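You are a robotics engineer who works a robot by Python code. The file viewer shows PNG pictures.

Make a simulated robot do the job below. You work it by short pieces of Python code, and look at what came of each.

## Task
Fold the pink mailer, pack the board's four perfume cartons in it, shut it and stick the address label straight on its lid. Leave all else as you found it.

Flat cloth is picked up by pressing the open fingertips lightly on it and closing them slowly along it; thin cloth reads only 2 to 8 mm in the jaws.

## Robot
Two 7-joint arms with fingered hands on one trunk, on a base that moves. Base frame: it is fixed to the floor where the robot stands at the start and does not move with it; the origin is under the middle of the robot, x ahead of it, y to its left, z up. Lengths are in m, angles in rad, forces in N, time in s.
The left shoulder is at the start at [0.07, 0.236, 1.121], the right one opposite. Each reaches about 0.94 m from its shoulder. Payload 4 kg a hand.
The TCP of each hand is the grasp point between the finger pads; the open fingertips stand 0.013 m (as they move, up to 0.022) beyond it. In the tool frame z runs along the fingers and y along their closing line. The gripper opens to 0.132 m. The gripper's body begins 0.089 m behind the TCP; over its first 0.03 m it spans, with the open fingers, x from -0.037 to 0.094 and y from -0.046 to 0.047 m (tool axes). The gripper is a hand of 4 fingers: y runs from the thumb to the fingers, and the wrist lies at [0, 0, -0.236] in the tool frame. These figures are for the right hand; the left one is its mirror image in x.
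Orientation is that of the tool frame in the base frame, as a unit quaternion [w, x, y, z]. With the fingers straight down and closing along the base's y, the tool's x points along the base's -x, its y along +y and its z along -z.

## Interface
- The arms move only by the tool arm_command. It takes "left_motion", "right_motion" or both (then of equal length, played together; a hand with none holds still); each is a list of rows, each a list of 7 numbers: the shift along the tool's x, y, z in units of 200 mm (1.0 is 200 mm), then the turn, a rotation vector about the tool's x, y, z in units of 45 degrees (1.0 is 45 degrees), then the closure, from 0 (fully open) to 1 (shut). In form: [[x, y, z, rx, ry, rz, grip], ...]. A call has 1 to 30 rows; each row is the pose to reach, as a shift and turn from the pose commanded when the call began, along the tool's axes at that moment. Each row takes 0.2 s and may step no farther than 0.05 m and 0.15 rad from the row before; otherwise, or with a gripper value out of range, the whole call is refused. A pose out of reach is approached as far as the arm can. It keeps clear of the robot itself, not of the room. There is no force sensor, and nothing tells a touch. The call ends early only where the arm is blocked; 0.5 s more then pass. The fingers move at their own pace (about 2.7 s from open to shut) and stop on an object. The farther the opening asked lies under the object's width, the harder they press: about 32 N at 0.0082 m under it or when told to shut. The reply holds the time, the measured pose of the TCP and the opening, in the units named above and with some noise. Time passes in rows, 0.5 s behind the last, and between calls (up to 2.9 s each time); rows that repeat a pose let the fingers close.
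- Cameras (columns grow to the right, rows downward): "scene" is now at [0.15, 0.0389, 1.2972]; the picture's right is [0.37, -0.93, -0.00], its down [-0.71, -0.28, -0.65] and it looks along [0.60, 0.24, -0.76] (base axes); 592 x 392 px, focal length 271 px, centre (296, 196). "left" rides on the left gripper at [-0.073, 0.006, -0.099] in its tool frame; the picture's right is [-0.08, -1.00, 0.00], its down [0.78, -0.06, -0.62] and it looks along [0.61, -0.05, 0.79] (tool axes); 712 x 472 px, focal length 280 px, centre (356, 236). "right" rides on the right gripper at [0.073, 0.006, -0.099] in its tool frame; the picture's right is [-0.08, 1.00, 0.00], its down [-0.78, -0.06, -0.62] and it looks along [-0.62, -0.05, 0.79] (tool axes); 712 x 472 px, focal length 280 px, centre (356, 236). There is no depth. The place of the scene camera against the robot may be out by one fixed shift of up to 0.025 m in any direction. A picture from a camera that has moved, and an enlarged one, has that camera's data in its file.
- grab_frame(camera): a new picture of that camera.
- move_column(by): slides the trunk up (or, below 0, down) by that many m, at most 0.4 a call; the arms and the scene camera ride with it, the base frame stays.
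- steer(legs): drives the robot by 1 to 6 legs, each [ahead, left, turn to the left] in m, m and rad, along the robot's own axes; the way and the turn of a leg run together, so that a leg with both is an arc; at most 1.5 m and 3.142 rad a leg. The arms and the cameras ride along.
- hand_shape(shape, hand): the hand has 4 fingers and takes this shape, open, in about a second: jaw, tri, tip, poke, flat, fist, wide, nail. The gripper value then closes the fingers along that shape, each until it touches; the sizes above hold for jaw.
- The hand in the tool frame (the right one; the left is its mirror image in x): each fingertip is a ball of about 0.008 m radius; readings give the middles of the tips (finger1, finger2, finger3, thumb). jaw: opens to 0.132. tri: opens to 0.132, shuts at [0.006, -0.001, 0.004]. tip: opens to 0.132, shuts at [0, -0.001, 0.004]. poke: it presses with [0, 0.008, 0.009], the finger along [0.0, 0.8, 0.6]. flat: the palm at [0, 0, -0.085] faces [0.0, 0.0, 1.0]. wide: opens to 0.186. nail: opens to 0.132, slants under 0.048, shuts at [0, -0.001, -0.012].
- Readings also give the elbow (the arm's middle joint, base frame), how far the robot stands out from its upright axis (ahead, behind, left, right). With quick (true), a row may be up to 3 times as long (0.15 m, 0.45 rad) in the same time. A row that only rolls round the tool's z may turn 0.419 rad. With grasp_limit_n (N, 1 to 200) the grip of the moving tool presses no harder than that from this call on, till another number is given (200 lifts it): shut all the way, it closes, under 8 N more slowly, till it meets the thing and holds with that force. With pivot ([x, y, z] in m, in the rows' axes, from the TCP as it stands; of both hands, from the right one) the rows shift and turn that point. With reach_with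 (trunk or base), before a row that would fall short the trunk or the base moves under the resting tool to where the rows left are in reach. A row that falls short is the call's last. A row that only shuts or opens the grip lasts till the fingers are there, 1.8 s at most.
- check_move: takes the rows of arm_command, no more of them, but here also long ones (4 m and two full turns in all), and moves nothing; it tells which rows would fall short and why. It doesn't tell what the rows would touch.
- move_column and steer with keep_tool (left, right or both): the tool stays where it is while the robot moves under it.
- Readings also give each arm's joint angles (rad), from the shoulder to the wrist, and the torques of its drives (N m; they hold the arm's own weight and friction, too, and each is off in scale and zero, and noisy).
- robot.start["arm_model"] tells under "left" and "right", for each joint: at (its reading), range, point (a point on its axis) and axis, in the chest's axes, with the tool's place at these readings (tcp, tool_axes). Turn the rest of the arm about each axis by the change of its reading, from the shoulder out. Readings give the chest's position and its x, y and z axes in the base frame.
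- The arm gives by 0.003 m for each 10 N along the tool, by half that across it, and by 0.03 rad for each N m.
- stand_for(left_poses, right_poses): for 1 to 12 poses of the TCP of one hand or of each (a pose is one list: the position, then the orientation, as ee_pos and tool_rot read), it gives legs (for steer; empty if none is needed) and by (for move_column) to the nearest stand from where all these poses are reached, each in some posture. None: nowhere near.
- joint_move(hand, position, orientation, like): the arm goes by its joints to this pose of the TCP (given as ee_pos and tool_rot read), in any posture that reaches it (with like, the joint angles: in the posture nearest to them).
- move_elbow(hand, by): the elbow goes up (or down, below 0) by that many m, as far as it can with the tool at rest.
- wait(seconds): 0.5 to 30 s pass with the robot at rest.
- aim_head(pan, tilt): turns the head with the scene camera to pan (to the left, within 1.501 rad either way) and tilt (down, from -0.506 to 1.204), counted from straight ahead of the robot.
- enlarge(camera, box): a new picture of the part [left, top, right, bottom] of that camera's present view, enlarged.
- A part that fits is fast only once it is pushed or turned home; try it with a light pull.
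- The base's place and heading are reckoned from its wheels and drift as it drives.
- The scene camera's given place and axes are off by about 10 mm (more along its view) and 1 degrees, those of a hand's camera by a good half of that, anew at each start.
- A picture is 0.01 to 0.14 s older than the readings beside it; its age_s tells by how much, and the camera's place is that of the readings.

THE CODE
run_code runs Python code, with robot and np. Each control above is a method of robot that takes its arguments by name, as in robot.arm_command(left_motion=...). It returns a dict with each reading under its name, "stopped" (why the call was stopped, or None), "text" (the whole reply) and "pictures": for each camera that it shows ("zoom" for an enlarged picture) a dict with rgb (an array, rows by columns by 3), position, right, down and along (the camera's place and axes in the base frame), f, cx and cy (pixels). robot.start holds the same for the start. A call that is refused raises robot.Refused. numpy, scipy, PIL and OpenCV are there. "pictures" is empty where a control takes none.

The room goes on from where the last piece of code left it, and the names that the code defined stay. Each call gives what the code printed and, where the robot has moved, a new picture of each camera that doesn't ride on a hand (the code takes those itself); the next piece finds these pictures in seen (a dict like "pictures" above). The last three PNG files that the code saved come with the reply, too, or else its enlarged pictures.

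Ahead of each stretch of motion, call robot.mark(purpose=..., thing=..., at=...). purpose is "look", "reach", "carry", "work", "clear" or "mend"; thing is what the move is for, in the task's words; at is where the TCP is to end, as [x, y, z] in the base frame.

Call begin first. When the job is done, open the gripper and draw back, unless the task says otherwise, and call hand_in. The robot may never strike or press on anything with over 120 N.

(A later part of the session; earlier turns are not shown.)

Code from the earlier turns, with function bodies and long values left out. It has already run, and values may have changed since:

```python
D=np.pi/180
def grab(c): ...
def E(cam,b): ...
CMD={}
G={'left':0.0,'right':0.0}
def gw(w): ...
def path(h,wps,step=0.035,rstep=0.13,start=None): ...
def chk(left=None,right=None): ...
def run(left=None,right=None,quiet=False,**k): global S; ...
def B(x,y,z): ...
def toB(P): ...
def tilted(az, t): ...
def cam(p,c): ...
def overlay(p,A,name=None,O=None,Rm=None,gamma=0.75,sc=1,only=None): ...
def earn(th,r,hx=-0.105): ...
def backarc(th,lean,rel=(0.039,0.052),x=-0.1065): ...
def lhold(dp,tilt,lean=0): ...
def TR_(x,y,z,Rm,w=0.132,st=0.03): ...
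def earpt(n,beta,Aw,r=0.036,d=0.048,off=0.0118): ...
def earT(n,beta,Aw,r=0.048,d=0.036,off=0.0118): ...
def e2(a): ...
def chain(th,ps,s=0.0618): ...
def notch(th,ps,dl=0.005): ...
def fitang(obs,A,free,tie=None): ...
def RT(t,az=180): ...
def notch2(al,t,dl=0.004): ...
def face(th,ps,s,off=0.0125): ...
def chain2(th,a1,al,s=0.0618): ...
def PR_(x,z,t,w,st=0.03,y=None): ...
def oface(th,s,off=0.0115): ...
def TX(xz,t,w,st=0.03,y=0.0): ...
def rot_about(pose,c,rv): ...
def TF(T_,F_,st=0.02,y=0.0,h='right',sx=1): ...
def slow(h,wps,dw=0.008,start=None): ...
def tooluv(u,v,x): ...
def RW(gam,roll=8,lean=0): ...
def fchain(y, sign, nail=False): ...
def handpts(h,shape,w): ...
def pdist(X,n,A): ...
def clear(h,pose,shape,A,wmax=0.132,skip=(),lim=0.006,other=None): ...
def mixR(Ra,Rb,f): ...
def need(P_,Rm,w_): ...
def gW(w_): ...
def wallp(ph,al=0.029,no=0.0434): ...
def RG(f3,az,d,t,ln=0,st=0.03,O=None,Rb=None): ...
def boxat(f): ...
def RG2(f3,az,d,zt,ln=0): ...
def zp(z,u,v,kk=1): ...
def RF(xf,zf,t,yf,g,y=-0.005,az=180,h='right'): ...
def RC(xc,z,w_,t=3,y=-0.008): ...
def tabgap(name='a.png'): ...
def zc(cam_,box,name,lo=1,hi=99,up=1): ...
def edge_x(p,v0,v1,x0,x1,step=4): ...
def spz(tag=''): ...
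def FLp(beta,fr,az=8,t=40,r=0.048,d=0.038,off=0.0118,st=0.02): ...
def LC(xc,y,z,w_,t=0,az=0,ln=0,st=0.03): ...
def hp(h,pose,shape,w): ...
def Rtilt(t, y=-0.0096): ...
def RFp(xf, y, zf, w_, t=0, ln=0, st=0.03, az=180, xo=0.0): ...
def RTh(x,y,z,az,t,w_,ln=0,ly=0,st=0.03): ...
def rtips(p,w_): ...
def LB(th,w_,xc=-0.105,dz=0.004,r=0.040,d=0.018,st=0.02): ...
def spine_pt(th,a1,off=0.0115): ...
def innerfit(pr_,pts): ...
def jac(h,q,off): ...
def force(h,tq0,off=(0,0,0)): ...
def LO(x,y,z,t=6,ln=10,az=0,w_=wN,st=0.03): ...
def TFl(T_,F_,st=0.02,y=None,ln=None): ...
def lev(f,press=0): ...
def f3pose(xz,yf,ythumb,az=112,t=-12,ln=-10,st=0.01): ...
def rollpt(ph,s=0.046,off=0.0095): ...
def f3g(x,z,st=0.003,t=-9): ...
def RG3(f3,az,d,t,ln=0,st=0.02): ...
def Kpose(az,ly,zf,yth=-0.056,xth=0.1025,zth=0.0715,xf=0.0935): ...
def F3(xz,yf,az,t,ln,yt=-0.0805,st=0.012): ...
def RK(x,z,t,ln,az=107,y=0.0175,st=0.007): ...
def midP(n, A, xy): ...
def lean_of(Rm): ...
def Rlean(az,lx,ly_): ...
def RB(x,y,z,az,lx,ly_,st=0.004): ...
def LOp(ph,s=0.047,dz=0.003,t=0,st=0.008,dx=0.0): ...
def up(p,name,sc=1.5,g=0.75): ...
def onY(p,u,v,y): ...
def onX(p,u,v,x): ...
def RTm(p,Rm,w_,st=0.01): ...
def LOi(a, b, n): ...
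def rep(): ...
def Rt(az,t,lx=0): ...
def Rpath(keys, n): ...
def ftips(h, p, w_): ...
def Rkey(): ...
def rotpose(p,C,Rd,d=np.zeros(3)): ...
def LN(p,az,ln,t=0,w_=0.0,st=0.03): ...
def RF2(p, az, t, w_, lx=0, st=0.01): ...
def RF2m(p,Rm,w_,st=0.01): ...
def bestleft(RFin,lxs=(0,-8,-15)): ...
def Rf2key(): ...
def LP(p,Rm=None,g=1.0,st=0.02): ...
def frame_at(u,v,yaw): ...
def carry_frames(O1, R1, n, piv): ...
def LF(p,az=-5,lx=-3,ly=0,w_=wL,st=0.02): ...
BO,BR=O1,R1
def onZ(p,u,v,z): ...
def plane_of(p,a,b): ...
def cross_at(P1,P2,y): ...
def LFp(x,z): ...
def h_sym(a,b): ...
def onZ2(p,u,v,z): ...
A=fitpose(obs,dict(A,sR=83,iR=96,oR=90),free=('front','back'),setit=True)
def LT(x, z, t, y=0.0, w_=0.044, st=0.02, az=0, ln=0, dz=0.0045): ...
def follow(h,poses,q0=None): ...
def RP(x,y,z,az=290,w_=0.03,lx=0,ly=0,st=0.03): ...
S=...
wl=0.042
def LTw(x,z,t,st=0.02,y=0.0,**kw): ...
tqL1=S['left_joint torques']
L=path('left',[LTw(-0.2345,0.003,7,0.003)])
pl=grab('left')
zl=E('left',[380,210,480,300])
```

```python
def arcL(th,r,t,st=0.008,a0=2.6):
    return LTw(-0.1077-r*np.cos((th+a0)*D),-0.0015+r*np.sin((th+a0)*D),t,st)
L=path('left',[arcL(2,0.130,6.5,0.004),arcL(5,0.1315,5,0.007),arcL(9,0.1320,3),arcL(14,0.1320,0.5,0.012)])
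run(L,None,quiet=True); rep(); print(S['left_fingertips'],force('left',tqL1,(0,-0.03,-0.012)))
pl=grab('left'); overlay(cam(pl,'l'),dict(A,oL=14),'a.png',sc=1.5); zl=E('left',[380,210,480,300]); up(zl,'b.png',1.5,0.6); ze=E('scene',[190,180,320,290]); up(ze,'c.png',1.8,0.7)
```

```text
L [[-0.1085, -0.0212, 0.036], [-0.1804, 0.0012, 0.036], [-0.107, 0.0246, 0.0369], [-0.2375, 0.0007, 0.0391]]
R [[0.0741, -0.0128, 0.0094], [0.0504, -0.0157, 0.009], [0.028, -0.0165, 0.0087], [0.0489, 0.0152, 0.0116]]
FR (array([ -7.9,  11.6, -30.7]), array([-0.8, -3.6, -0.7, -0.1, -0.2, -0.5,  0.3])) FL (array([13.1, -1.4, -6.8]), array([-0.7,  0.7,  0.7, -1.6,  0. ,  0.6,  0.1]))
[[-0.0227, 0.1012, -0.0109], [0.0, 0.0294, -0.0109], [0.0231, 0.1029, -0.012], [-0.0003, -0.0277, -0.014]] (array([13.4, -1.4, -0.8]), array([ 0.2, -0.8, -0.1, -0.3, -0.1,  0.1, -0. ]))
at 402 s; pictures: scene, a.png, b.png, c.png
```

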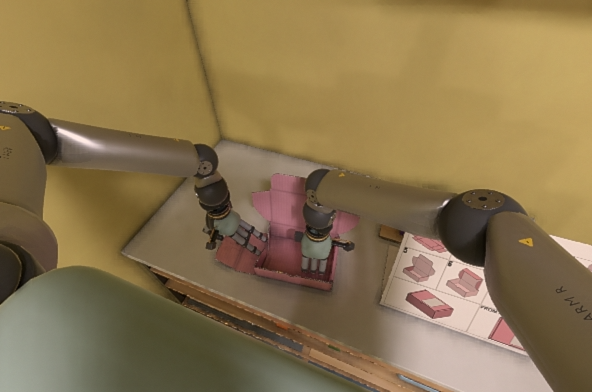

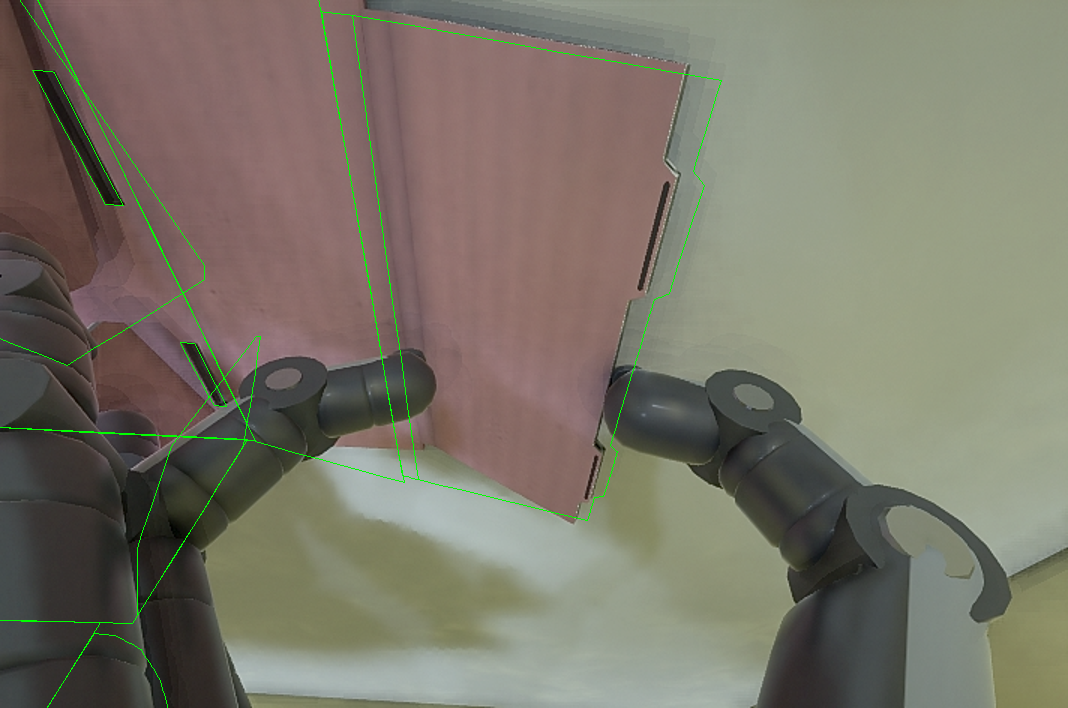

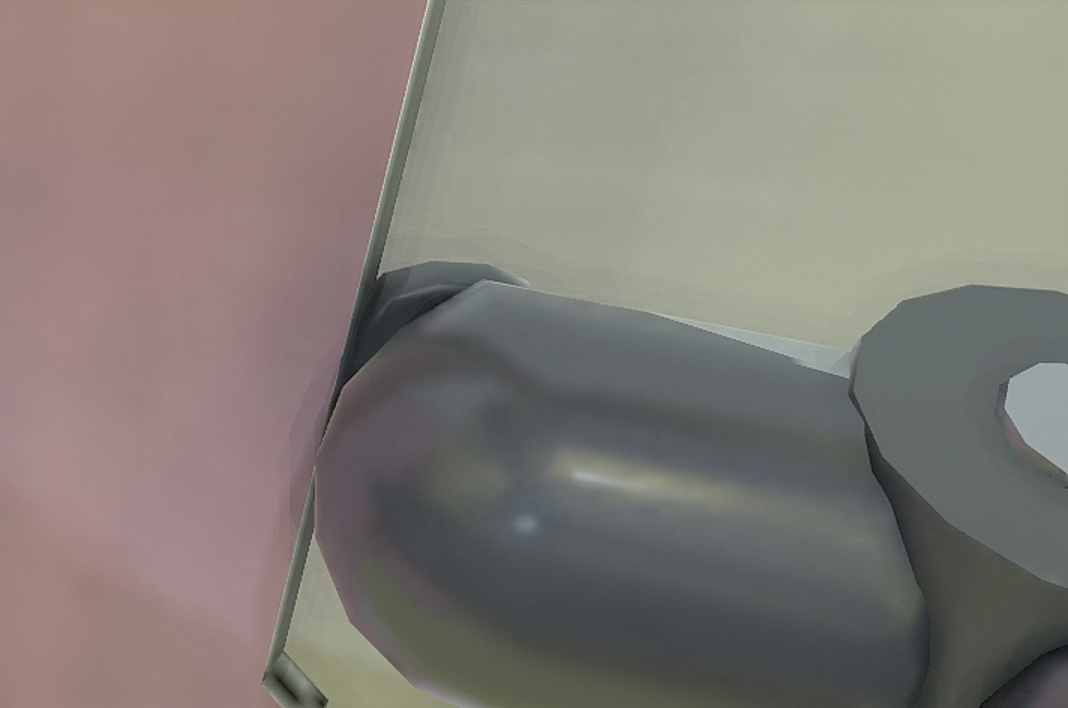

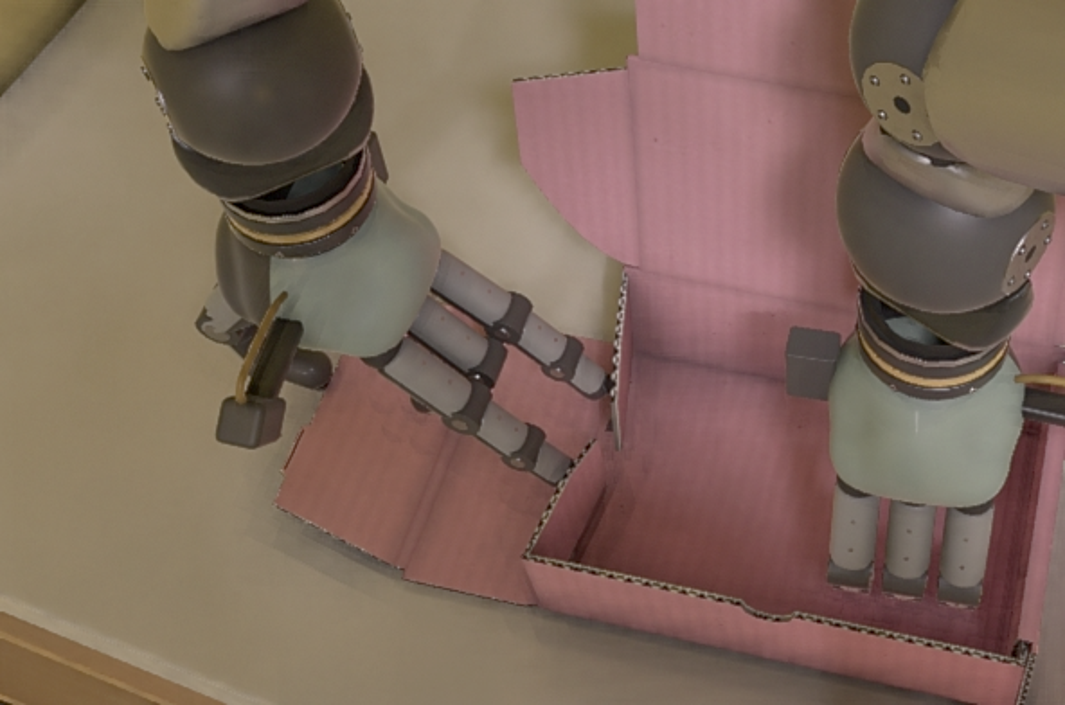

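```python
Hh=np.array([0.1759,-0.0015])
def ntc(al,t,az=0,dl=0.002,st=0.009,y=0.0):
    c=Hh+(0.0618-dl)*e2(al)+0.012*e2(42-t); return LT(-c[0],c[1],t,y=y,w_=wl,st=st,az=az,dz=0.0035)
keysN=[(38,-2,0),(45,-5,0.5),(60,-9,2),(75,-11,6.5),(85,-12,11),(92,-12,15)]
Rnow=(CMD['right'][0],CMD['right'][1],G['right'])
for al,t,az in keysN:
    p=ntc(al,t,az); f3=toB(p[0]+p[1]@np.array([0.023,0.1005,-0.010]))
    print(al,f3,clear('left',p,'nail',dict(A,iL=al),skip=('eBL','eFL'),lim=0.015,other=('right',Rnow,'jaw',0.132)))
L=path('left',[ntc(*k_) for k_ in keysN]); print(len(L)); chk(L,None)
```

```text
38 [-0.0998  0.023   0.0403] [('iL', 'th2', 0)]
45 [-0.0953  0.0241  0.0394] [('iL', 'th2', 0)]
60 [-0.0842  0.0275  0.0403] [('iL', 'th2', 0)]
75 [-0.0729  0.0375  0.042 ] [('iL', 'th2', -1)]
85 [-0.0663  0.0471  0.0417] [('iL', 'th2', -1)]
92 [-0.0625  0.0555  0.0419] [('back', 'f3_2', 8), ('lid', 'f3_1', 11), ('fL', 'block', 14), ('iL', 'th2', -1)]
9
every row is in reach
left fingertips at the last pose, as now bent (base frame): [[0.488, 0.297, 0.792], [0.454, 0.363, 0.807], [0.522, 0.329, 0.792], [0.415, 0.401, 0.822]]
at 402 s; pictures: scene
```

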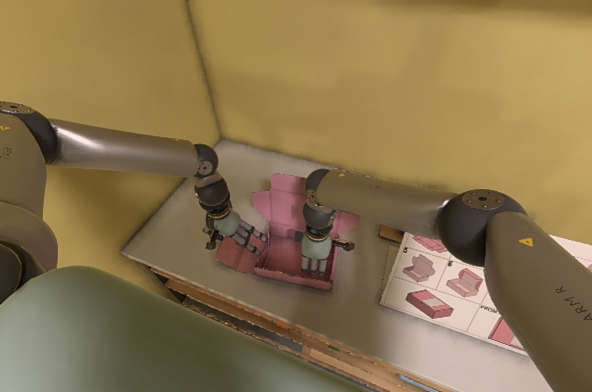

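```python
run(L,None,quiet=True); rep(); print(S['left_fingertips'],force('left',tqL1,(0,-0.03,-0.012)))
pl=grab('left'); overlay(cam(pl,'l'),dict(A,iL=92,eBL=170,eFL=90),'a.png',sc=1.5); ze=E('scene',[190,170,330,290]); up(ze,'c.png',1.8,0.7)
```

```text
L [[-0.0496, 0.0108, 0.0417], [-0.1252, 0.0147, 0.0563], [-0.0665, 0.0544, 0.0393], [-0.1802, 0.0002, 0.0718]]
R [[0.074, -0.0128, 0.0093], [0.0512, -0.0138, 0.0091], [0.0278, -0.0163, 0.0086], [0.0486, 0.0169, 0.0111]]
FR (array([ -5.9,  10.4, -29.6]), array([-0.3, -2.7, -1.2,  0.9, -0. , -0.5,  0.3])) FL (array([ 0.7,  0.7, -3.3]), array([ 0.9, -1.1, -0.6, -1.2, -0. ,  0.4,  0.1]))
[[-0.0233, 0.1029, -0.0128], [0.0, 0.0294, -0.0109], [0.0232, 0.0985, -0.0092], [0.0003, -0.0295, -0.0134]] (array([2.1, 0.9, 3.4]), array([ 1.3, -1.8, -1.6, -0.1,  0. , -0.1,  0.2]))
at 404 s; pictures: scene, a.png, c.png
```

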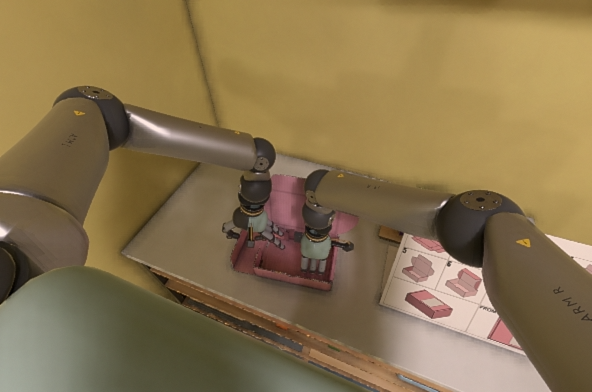

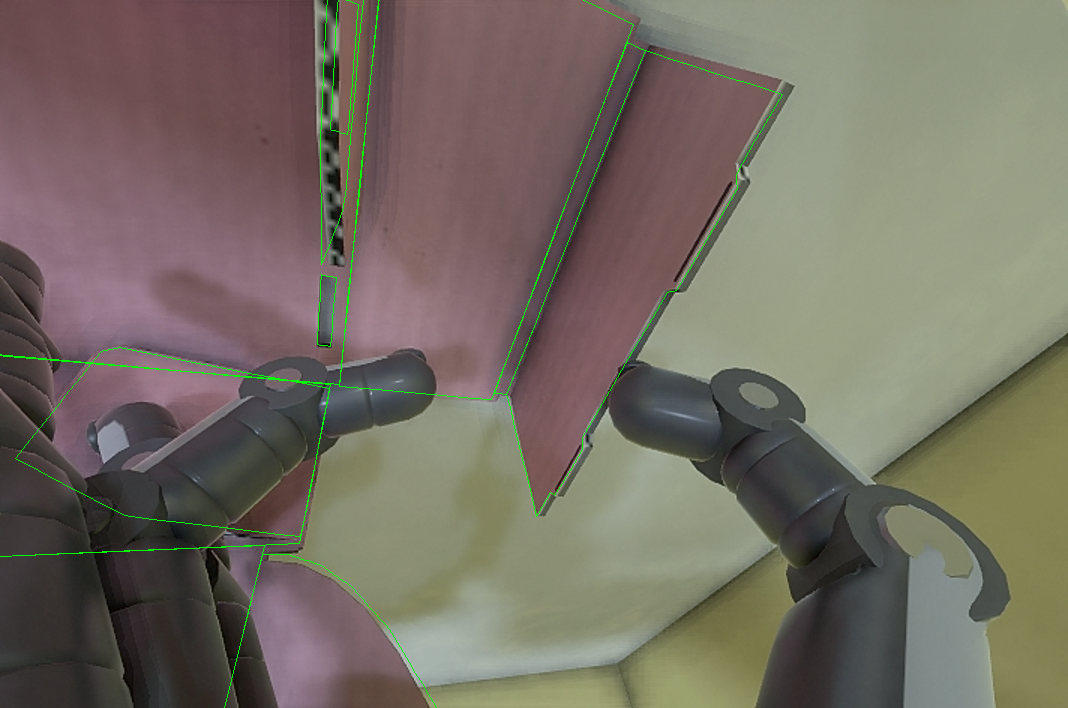

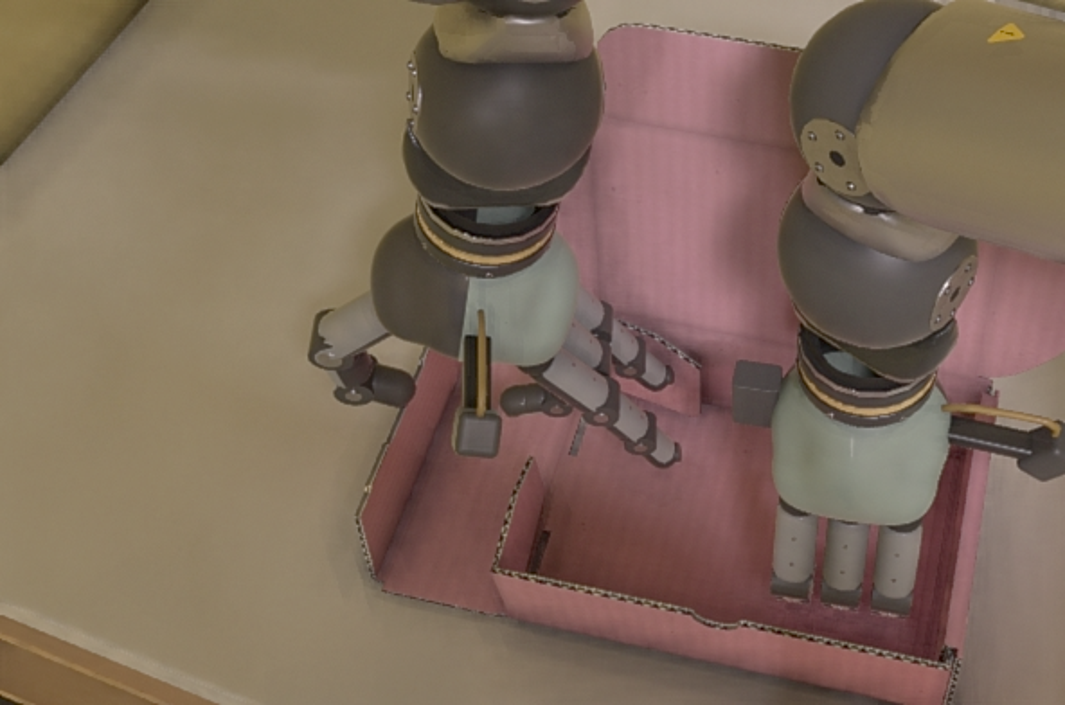

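```python
def LPn(c,t,w_,st=0.012,y=0.0,dz=0.0035):  # nail pinch centre at mirrored (x,z)
    Rm=BR@tilted(0,t); return (B(-c[0],y,c[1]+dz)-Rm@np.array([0,-0.001,-0.012]),Rm,gw(w_),st)
cP=Hh+0.041*e2(67)
wps=[ntc(92,-4,11,dl=0.001),ntc(92,8,5,dl=0.001),ntc(91,22,0,dl=0.002),LT(-0.196,0.046,23,w_=wl,st=0.012,dz=0.0035),LPn(cP,23,wl)]
L=[]; 
L=path('left',wps); print(len(L))
for p in L: print(toB(p[0]+p[1]@np.array([0,-0.0315,-0.012])),clear('left',p,'nail',dict(A,eBL=88,eFL=88,iL=50),skip=('iL',),lim=0.008,other=('right',Rnow,'jaw',0.132)))
run(L,None,quiet=True); rep(); print(S['left_fingertips'])
pl=grab('left'); overlay(cam(pl,'l'),dict(A,iL=50,eBL=88,eFL=88),'a.png',sc=1.5); ze=E('scene',[190,170,330,290]); up(ze,'c.png',1.8,0.7)
```

```text
11
[-0.1816 -0.      0.0713] [('eBL', 'f2_2', 1)]
[-0.1821 -0.      0.0712] [('eBL', 'f2_2', 6)]
[-0.1831 -0.0001  0.0703] []
[-0.1837  0.      0.0693] []
[-0.1852 -0.      0.0675] []
[-0.1861  0.      0.0657] []
[-0.191  -0.      0.0575] []
[-0.1959 -0.      0.0493] []
[-0.2039  0.      0.0422] []
[-0.212 -0.     0.035] []
[-0.22    0.      0.0278] []
L [[-0.0952, -0.0228, 0.0759], [-0.1624, 0.0003, 0.0457], [-0.095, 0.0237, 0.0752], [-0.2178, -0.0, 0.0226]]
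R [[0.0739, -0.0128, 0.0094], [0.0511, -0.0138, 0.0092], [0.0277, -0.0163, 0.0087], [0.0486, 0.0169, 0.0112]]
FR (array([ -6.9,  11.5, -31.2]), array([-0.6, -2.8, -0.8,  0.6, -0.1, -0.5,  0.2])) FL (array([-1.3, -1. ,  1.1]), array([-2.9,  1.7,  0.5, -1. ,  0.5,  0.5,  0.2]))
[[-0.0233, 0.1029, -0.0128], [0.0, 0.0294, -0.0109], [0.0232, 0.103, -0.0121], [-0.0001, -0.0307, -0.011]]
at 407 s; pictures: scene, a.png, c.png
```

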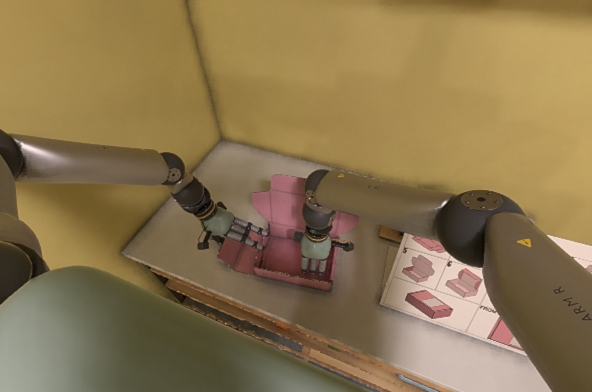

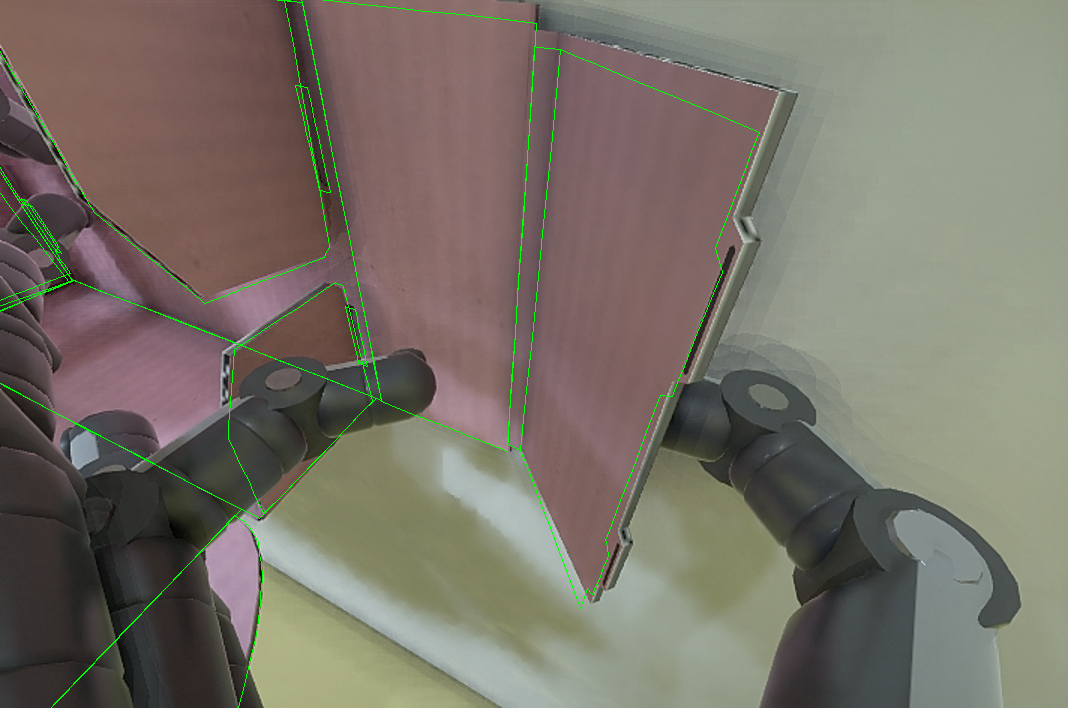

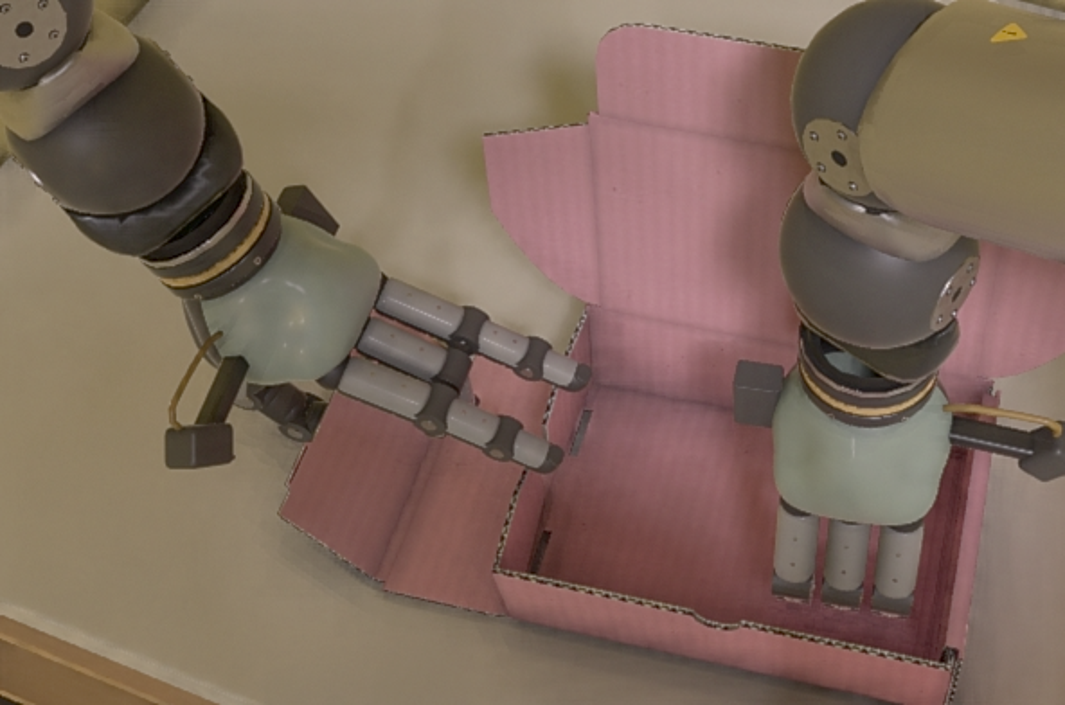

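```python
A.update(eBL=88,eFL=88)
P0,Rl=CMD['left'][0].copy(),CMD['left'][1].copy()
run([(P0,Rl,1.0)],None,quiet=True,grasp_limit_n=20); rep(); print(S['left_fingertips'],S['left_grip_width'])
pl=grab('left'); overlay(cam(pl,'l'),dict(A,iL=67),'a.png',sc=1.5)
pull=[(th,al) for th,al in ((6,69),(14,72),(24,76),(36,81),(48,85),(60,89),(72,92),(82,94),(87,95))]
PW=[LPn(chain2(th,3,al,0.041)[3]+0.0015*e2(al)*min(1,th/6),90-al,0.0,st=0.012) for th,al in pull]
for (th,al),p in zip(pull,PW): print(th,clear('left',p,'nail',dict(A,oL=th,sL=3,iL=al-th-3),skip=('iL',),lim=0.012,other=('right',Rnow,'jaw',0.132)))
```

```text
L [[-0.1037, -0.0229, 0.0608], [-0.1897, 0.0, 0.0363], [-0.1049, 0.0229, 0.0595], [-0.2055, -0.0005, 0.0302]]
R [[0.0739, -0.0128, 0.0094], [0.0511, -0.0138, 0.0092], [0.0277, -0.0163, 0.0087], [0.0486, 0.0169, 0.0112]]
FR (array([ -6.5,  10.8, -29.9]), array([-0.5, -3.3, -1. ,  0.2, -0.1, -0.5,  0.2])) FL (array([-4.1, -0.8, -0.5]), array([-3.6,  2.2,  0.4, -1.3,  0.7,  0.6,  0. ]))
[[-0.0233, 0.0887, -0.0017], [-0.0001, 0.0, -0.0127], [0.0225, 0.0872, -0.001], [-0.0006, -0.0169, -0.0132]] 0.0001
6 [('eFL', 'f1_2', 0), ('eBL', 'f3_2', 0)]
14 [('eFL', 'f1_2', 4), ('eBL', 'f3_2', 5)]
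24 [('eFL', 'f1_2', 12), ('eBL', 'f3_2', 12)]
36 []
48 []
60 []
72 []
82 []
87 []
at 410 s; pictures: scene, a.png
```

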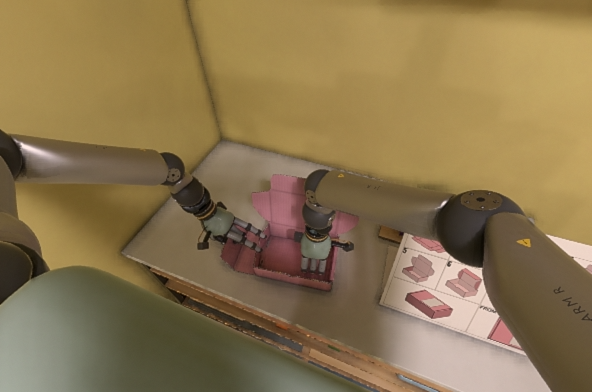

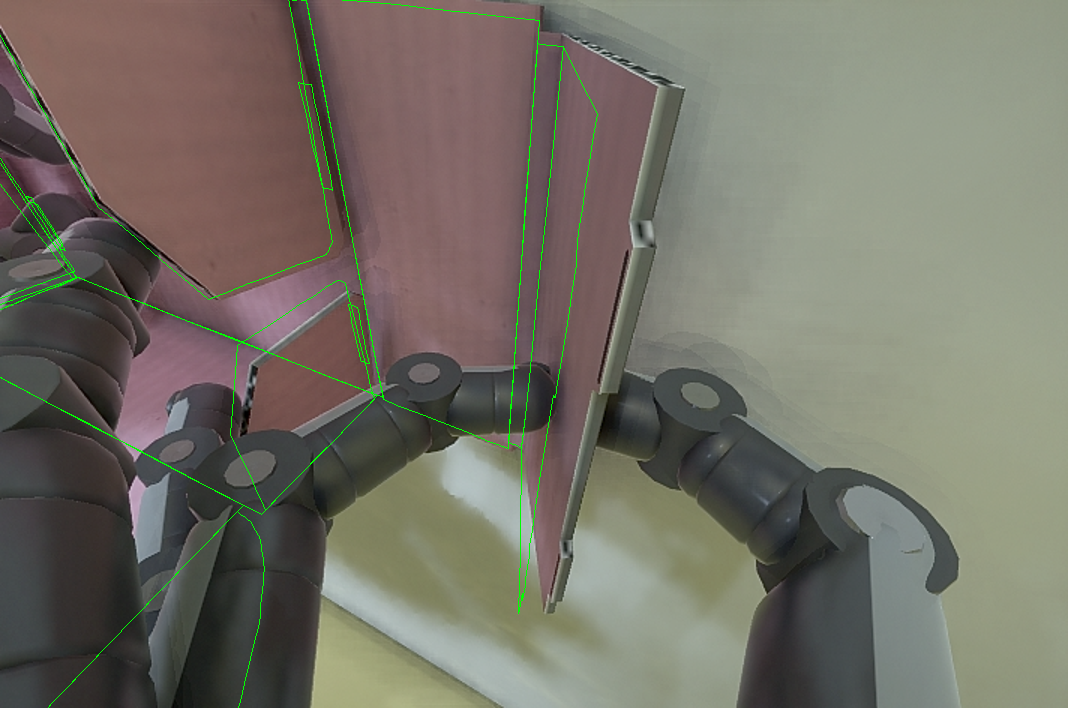

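```python
def LPo(c,t,yo=-0.006,st=0.012,dz=0.0035):
    Rm=BR@tilted(0,t); return (B(-c[0],0,c[1]+dz)-Rm@np.array([0,yo,-0.012]),Rm,1.0,st)
pull=[(3,60,26),(8,63,27),(15,67,24),(25,72,19),(36,78,13),(48,83,8),(60,88,3),(72,92,-1),(82,94,-4),(87,95,-5)]
PW=[LPo(chain2(th,3,al,0.0425)[3],t,yo=-0.008 if th<10 else -0.006) for th,al,t in pull]
L=path('left',PW[:5]); print(len(L))
run(L,None,quiet=True); rep(); print(S['left_fingertips'],S['left_grip_width'])
pl=grab('left'); overlay(cam(pl,'l'),dict(A,oL=36,sL=3,iL=39),'a.png',sc=1.5); ze=E('scene',[190,170,330,290]); up(ze,'c.png',1.8,0.7)
```

```text
7
L [[-0.0883, -0.0221, 0.0803], [-0.1691, 0.0009, 0.0764], [-0.0861, 0.0229, 0.0807], [-0.1838, 0.0004, 0.0737]]
R [[0.0728, -0.0124, 0.0091], [0.049, -0.0132, 0.0112], [0.027, -0.0154, 0.01], [0.0478, 0.0178, 0.0123]]
FR (array([ -7.5,  12.6, -36.1]), array([-0.7, -3.1, -0.9,  1. , -0.1, -0.6,  0.3])) FL (array([ 2.1, -1.7,  6.7]), array([-1.4,  0.2,  1. , -1.1, -0.1,  0.4,  0.2]))
[[-0.0229, 0.0778, 0.003], [0.0004, -0.0019, -0.0107], [0.0221, 0.0802, 0.003], [-0.0001, -0.0168, -0.0112]] 0.0001
at 412 s; pictures: scene, a.png, c.png
```

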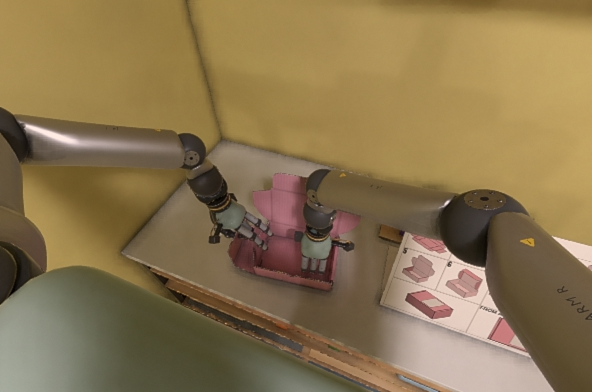

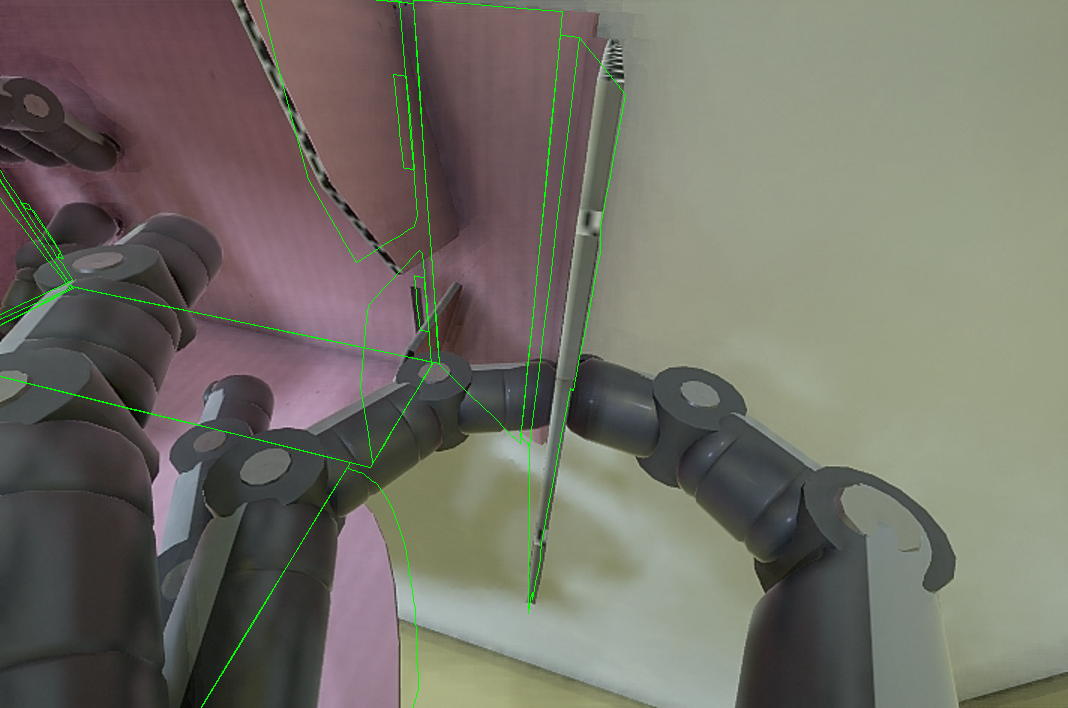

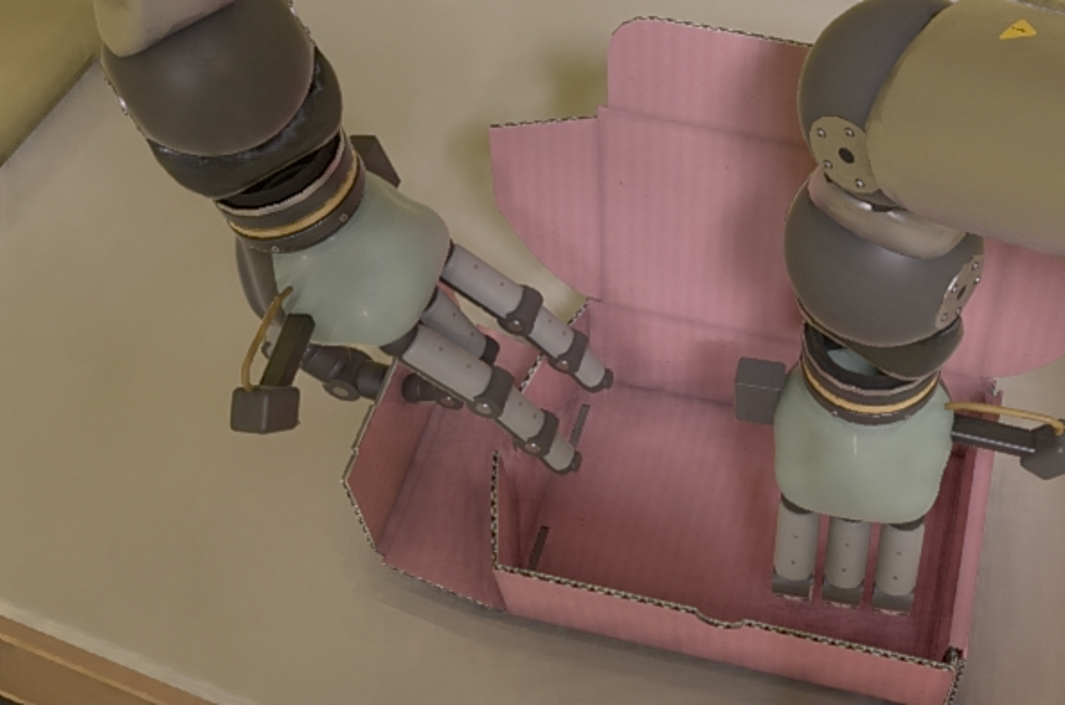

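```python
def LOw(x,z,t,st=0.015,w_=wl):
    Rm=BR@tilted(0,t); return (B(x,0,z+0.0035)-Rm@np.array([0,0.1015,-0.011]),Rm,gw(w_),st)
L=path('left',[LPo(chain2(22,3,70,0.0425)[3],20,-0.008),LPo(chain2(12,3,62,0.0425)[3],27,-0.008)])
e=L[-1]; L+=[(e[0],e[1],gw(0.021)),(e[0],e[1],gw(wl)),(e[0],e[1],gw(wl))]
L2=path('left',[LOw(-0.125,0.080,15),LOw(-0.139,0.066,4),LOw(-0.139,0.038,-8),LOw(-0.115,0.036,0,0.012),LOw(-0.090,0.036,5,0.012),LOw(-0.070,0.037,5,0.012)],start=L[-1])
AA=dict(A,eFL=72,eBL=72,oL=12,sL=0,iL=46)
for p in L2: print(toB(p[0]+p[1]@np.array([0,-0.0315,-0.012])),clear('left',p,'nail',AA,lim=0.004,other=('right',Rnow,'jaw',0.132)))
```

```text
[-0.2282  0.      0.0456] []
[-0.2411 -0.      0.0478] []
[-0.2537  0.      0.05  ] [('iL', 'f2_2', 2)]
[-0.2629 -0.      0.0557] [('iL', 'f2_2', -5)]
[-0.2717 -0.      0.0612] [('iL', 'f2_2', -7)]
[-0.2713 -0.      0.0612] [('iL', 'f2_2', -9)]
[-0.2706 -0.      0.061 ] [('iL', 'f2_2', -9)]
[-0.2631 -0.      0.0542] [('eFL', 'f1_2', 0), ('eBL', 'f3_2', 0), ('iL', 'f2_2', -9)]
[-0.2556  0.      0.0474] [('eFL', 'f1_2', -8), ('eBL', 'f3_2', -7), ('iL', 'f2_2', -9)]
[-0.248   0.      0.0405] [('eFL', 'f1_2', -9), ('eBL', 'f3_2', -9), ('iL', 'f2_2', -5)]
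[-0.2396  0.      0.0366] [('eFL', 'f1_2', -8), ('eBL', 'f3_2', -8), ('iL', 'f2_2', 1)]
[-0.2311  0.      0.0328] [('eFL', 'f1_1', -5), ('eBL', 'f3_1', -5)]
[-0.2226 -0.      0.0289] [('eFL', 'f1_1', -1), ('eBL', 'f3_1', -1)]
[-0.2126  0.      0.0294] [('eFL', 'f2_1', 1), ('eBL', 'f2_1', 0)]
[-0.2026 -0.      0.0299] [('eFL', 'f2_2', 2), ('eBL', 'f2_2', 1), ('iL', 'th2', 2)]
at 412 s; pictures: none, as the robot has not moved
```

```python
robot.mark(purpose='mend',thing='left ears of the mailer',at=list(L2[-1][0]))
run(L+L2,None,quiet=True,grasp_limit_n=200); rep(); print(S['left_fingertips'],S['left_grip_width'])
pl=grab('left'); overlay(cam(pl,'l'),dict(A,oL=12,sL=0,iL=46,eFL=130,eBL=130),'a.png',sc=1.5); ze=E('scene',[190,170,330,290]); up(ze,'c.png',1.8,0.7)
```

```text
L [[-0.0698, -0.0219, 0.0396], [-0.1431, 0.0014, 0.0309], [-0.0727, 0.0241, 0.036], [-0.2018, 0.001, 0.0277]]
R [[0.0725, -0.0116, 0.0093], [0.049, -0.0129, 0.009], [0.0264, -0.014, 0.0095], [0.048, 0.0182, 0.0115]]
FR (array([ -5.5,  10.5, -31.3]), array([-0.5, -3.1, -0.9,  0.1, -0.1, -0.4,  0.2])) FL (array([ 1.1,  0.1, -3.5]), array([-0.9,  0.8,  0.7, -1. ,  0.1,  0.4,  0. ]))
[[-0.0225, 0.102, -0.0128], [0.0007, 0.0282, -0.0104], [0.0235, 0.0987, -0.0097], [0.0002, -0.0306, -0.0121]] 0.0411
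at 419 s; pictures: scene, a.png, c.png
```

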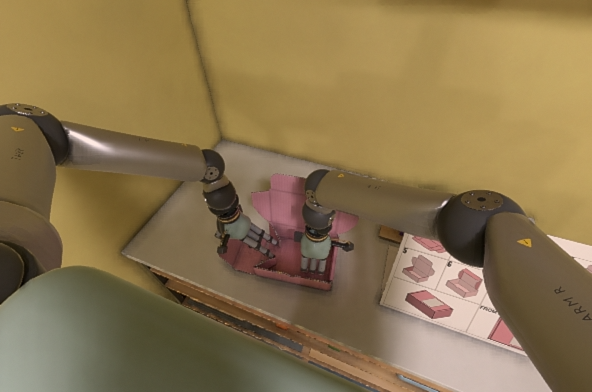

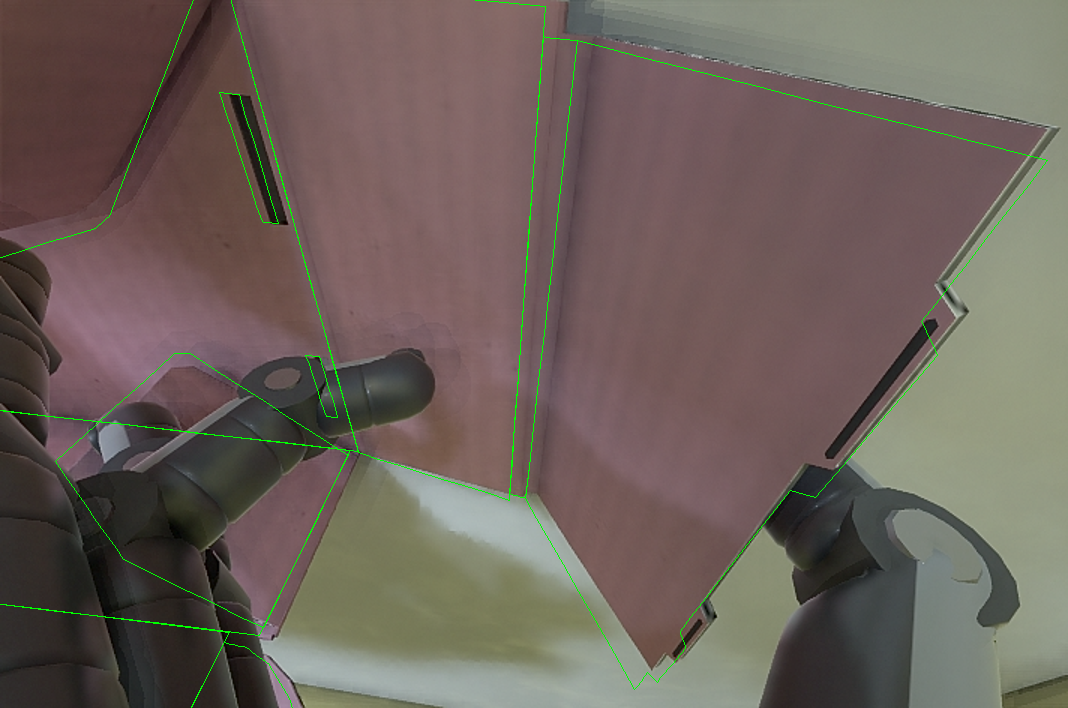

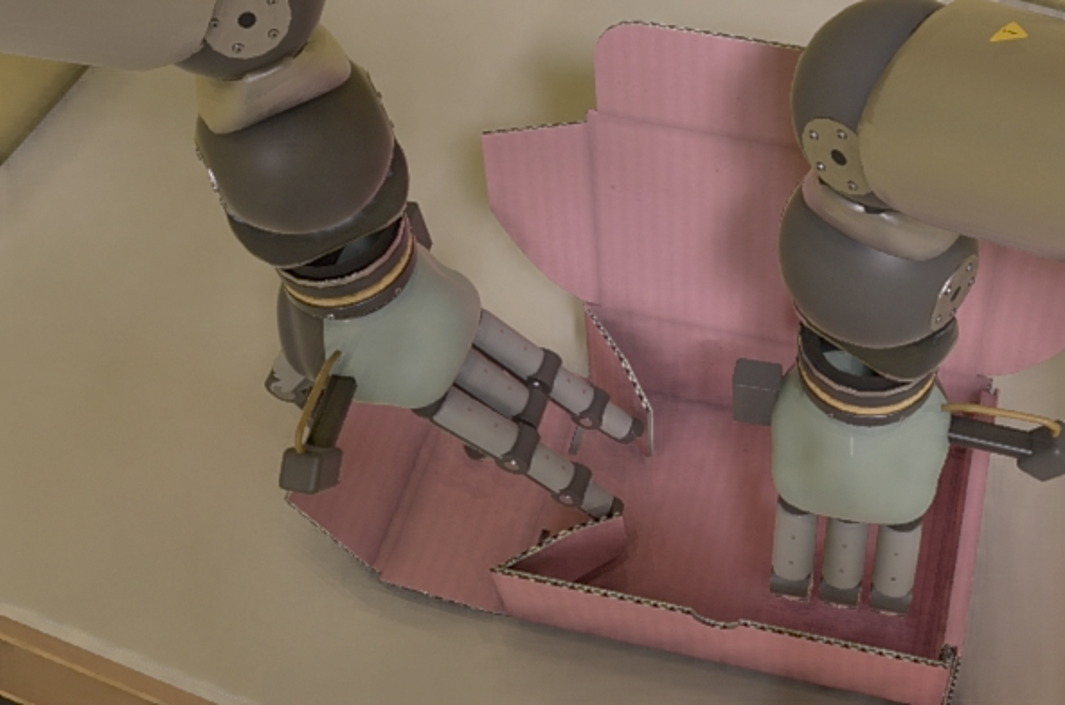

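```python
def onI(th,al,s,t,off=0.0095,st=0.012,a1=0):
    c=chain2(th,a1,al,s)[3]+off*e2(al-90); return LT(-c[0],c[1],t,w_=wl,st=st,dz=0.0035)
kk=[(16,64,5),(25,75,8),(35,87,13),(47,100,22),(60,113,35),(72,125,47),(83,135,57),(89,141,60)]
PW=[onI(th,al,0.024,t) for th,al,t in kk]
for (th,al,t),p in zip(kk,PW): print(th,clear('left',p,'nail',dict(A,oL=th,sL=0,iL=al-th,eFL=90,eBL=90),lim=0.008,other=('right',Rnow,'jaw',0.132)))
L=path('left',PW); print(len(L)); chk(L,None)
```

```text
16 [('eFL', 'f2_1', -2), ('eBL', 'f2_1', -3), ('iL', 'th2', -5)]
25 [('iL', 'th2', -4)]
35 [('iL', 'th2', -4)]
47 [('iL', 'th2', -4)]
60 [('iL', 'th2', -3)]
72 [('sL', 'th1', 4), ('iL', 'th2', -3)]
83 [('oL', 'th1', 2), ('sL', 'th1', -4), ('iL', 'th1', -5)]
89 [('oL', 'th1', -1), ('sL', 'th1', -7), ('iL', 'th1', -8)]
16
every row is in reach
left fingertips at the last pose, as now bent (base frame): [[0.47, 0.261, 0.957], [0.472, 0.304, 0.893], [0.511, 0.284, 0.953], [0.456, 0.331, 0.842]]
at 419 s; pictures: scene
```

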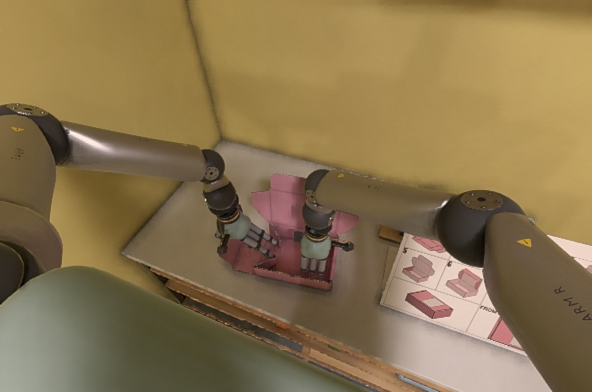

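```python
kk=[(16,64,5),(25,75,8),(35,87,13),(47,100,21),(60,113,30),(72,125,39),(81,133,45),(86,138,48)]
PW=[onI(th,al,0.024,t,off=0.0095 if th<80 else 0.0105) for th,al,t in kk]
def thm(x,z,t,st=0.012): return LT(-x,z,t,w_=wl,st=st,dz=0.0035)
PW2=[thm(0.112,0.080,52),thm(0.1175,0.066,55),thm(0.1180,0.047,55)]
PW3=[thm(0.1175,0.045,40),thm(0.1170,0.044,28),thm(0.1165,0.043,18)]
for p in PW[-3:]+PW2+PW3: print(toB(p[0]+p[1]@np.array([0,0.0294,-0.011])),clear('left',p,'nail',dict(A,oL=88,sL=0,iL=50,eFL=90,eBL=90),lim=0.008,other=('right',Rnow,'jaw',0.132)))
L=path('left',PW)
robot.mark(purpose='work',thing='left side wall of the mailer',at=list(PW3[-1][0]))
run(L,None,quiet=True); rep(); print(S['left_fingertips'],S['left_grip_width'])
pl=grab('left'); overlay(cam(pl,'l'),dict(A,oL=86,sL=0,iL=52,eFL=90,eBL=90),'a.png',sc=1.5); ze=E('scene',[190,170,330,290]); up(ze,'c.png',1.8,0.7)
```

```text
[-0.0747  0.      0.1294] []
[-0.0658  0.      0.1363] [('iL', 'th2', 6)]
[-0.06   -0.      0.1384] [('oL', 'th1', 6), ('sL', 'th1', 1), ('iL', 'th1', 0), ('hand', 'f3_2', 'wrist', 16)]
[-0.0736 -0.      0.1308] [('oL', 'th2', 4), ('sL', 'th2', 0), ('iL', 'th2', -1)]
[-0.0816 -0.      0.1187] [('oL', 'th2', -2), ('sL', 'th2', -6), ('iL', 'th2', -5)]
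[-0.0821 -0.      0.0997] [('eFL', 'th2', 3), ('eBL', 'th2', 2), ('oL', 'th2', -5), ('sL', 'th2', 2), ('iL', 'f2_2', -5)]
[-0.0701 -0.      0.0867] [('eFL', 'th2', 2), ('eBL', 'th2', 2), ('oL', 'th2', -5), ('sL', 'th2', 3), ('iL', 'f2_1', -3), ('hand', 'f3_2', 'block', 7)]
[-0.0627  0.      0.075 ] [('eFL', 'th2', 2), ('eBL', 'th2', 1), ('oL', 'th2', -6), ('sL', 'th2', 4), ('iL', 'f1_0', 4), ('hand', 'f3_2', 'palm', 4)]
[-0.0582  0.      0.0642] [('eFL', 'th2', 1), ('eBL', 'th2', 1), ('oL', 'th2', -6), ('sL', 'th2', 5), ('iL', 'f3_0', -2), ('hand', 'f1_2', 'f3_0', 3)]
L [[-0.0113, -0.0224, 0.1884], [-0.0611, 0.0016, 0.1347], [-0.0121, 0.0241, 0.1897], [-0.1017, 0.0005, 0.0926]]
R [[0.0725, -0.0118, 0.0093], [0.049, -0.013, 0.009], [0.0264, -0.0142, 0.0095], [0.048, 0.0181, 0.0115]]
FR (array([ -5.3,   9.1, -30.3]), array([-0.5, -3.1, -1. ,  0.5, -0.2, -0.6,  0.1])) FL (array([-2.3, -2.8,  2.2]), array([-5.2,  2.1,  0.2, -0.3,  1. ,  0.3,  0.2]))
[[-0.0232, 0.1015, -0.01], [0.0007, 0.0282, -0.0104], [0.0233, 0.1018, -0.0117], [-0.0005, -0.0303, -0.0118]] 0.0408
at 422 s; pictures: scene, a.png, c.png
```

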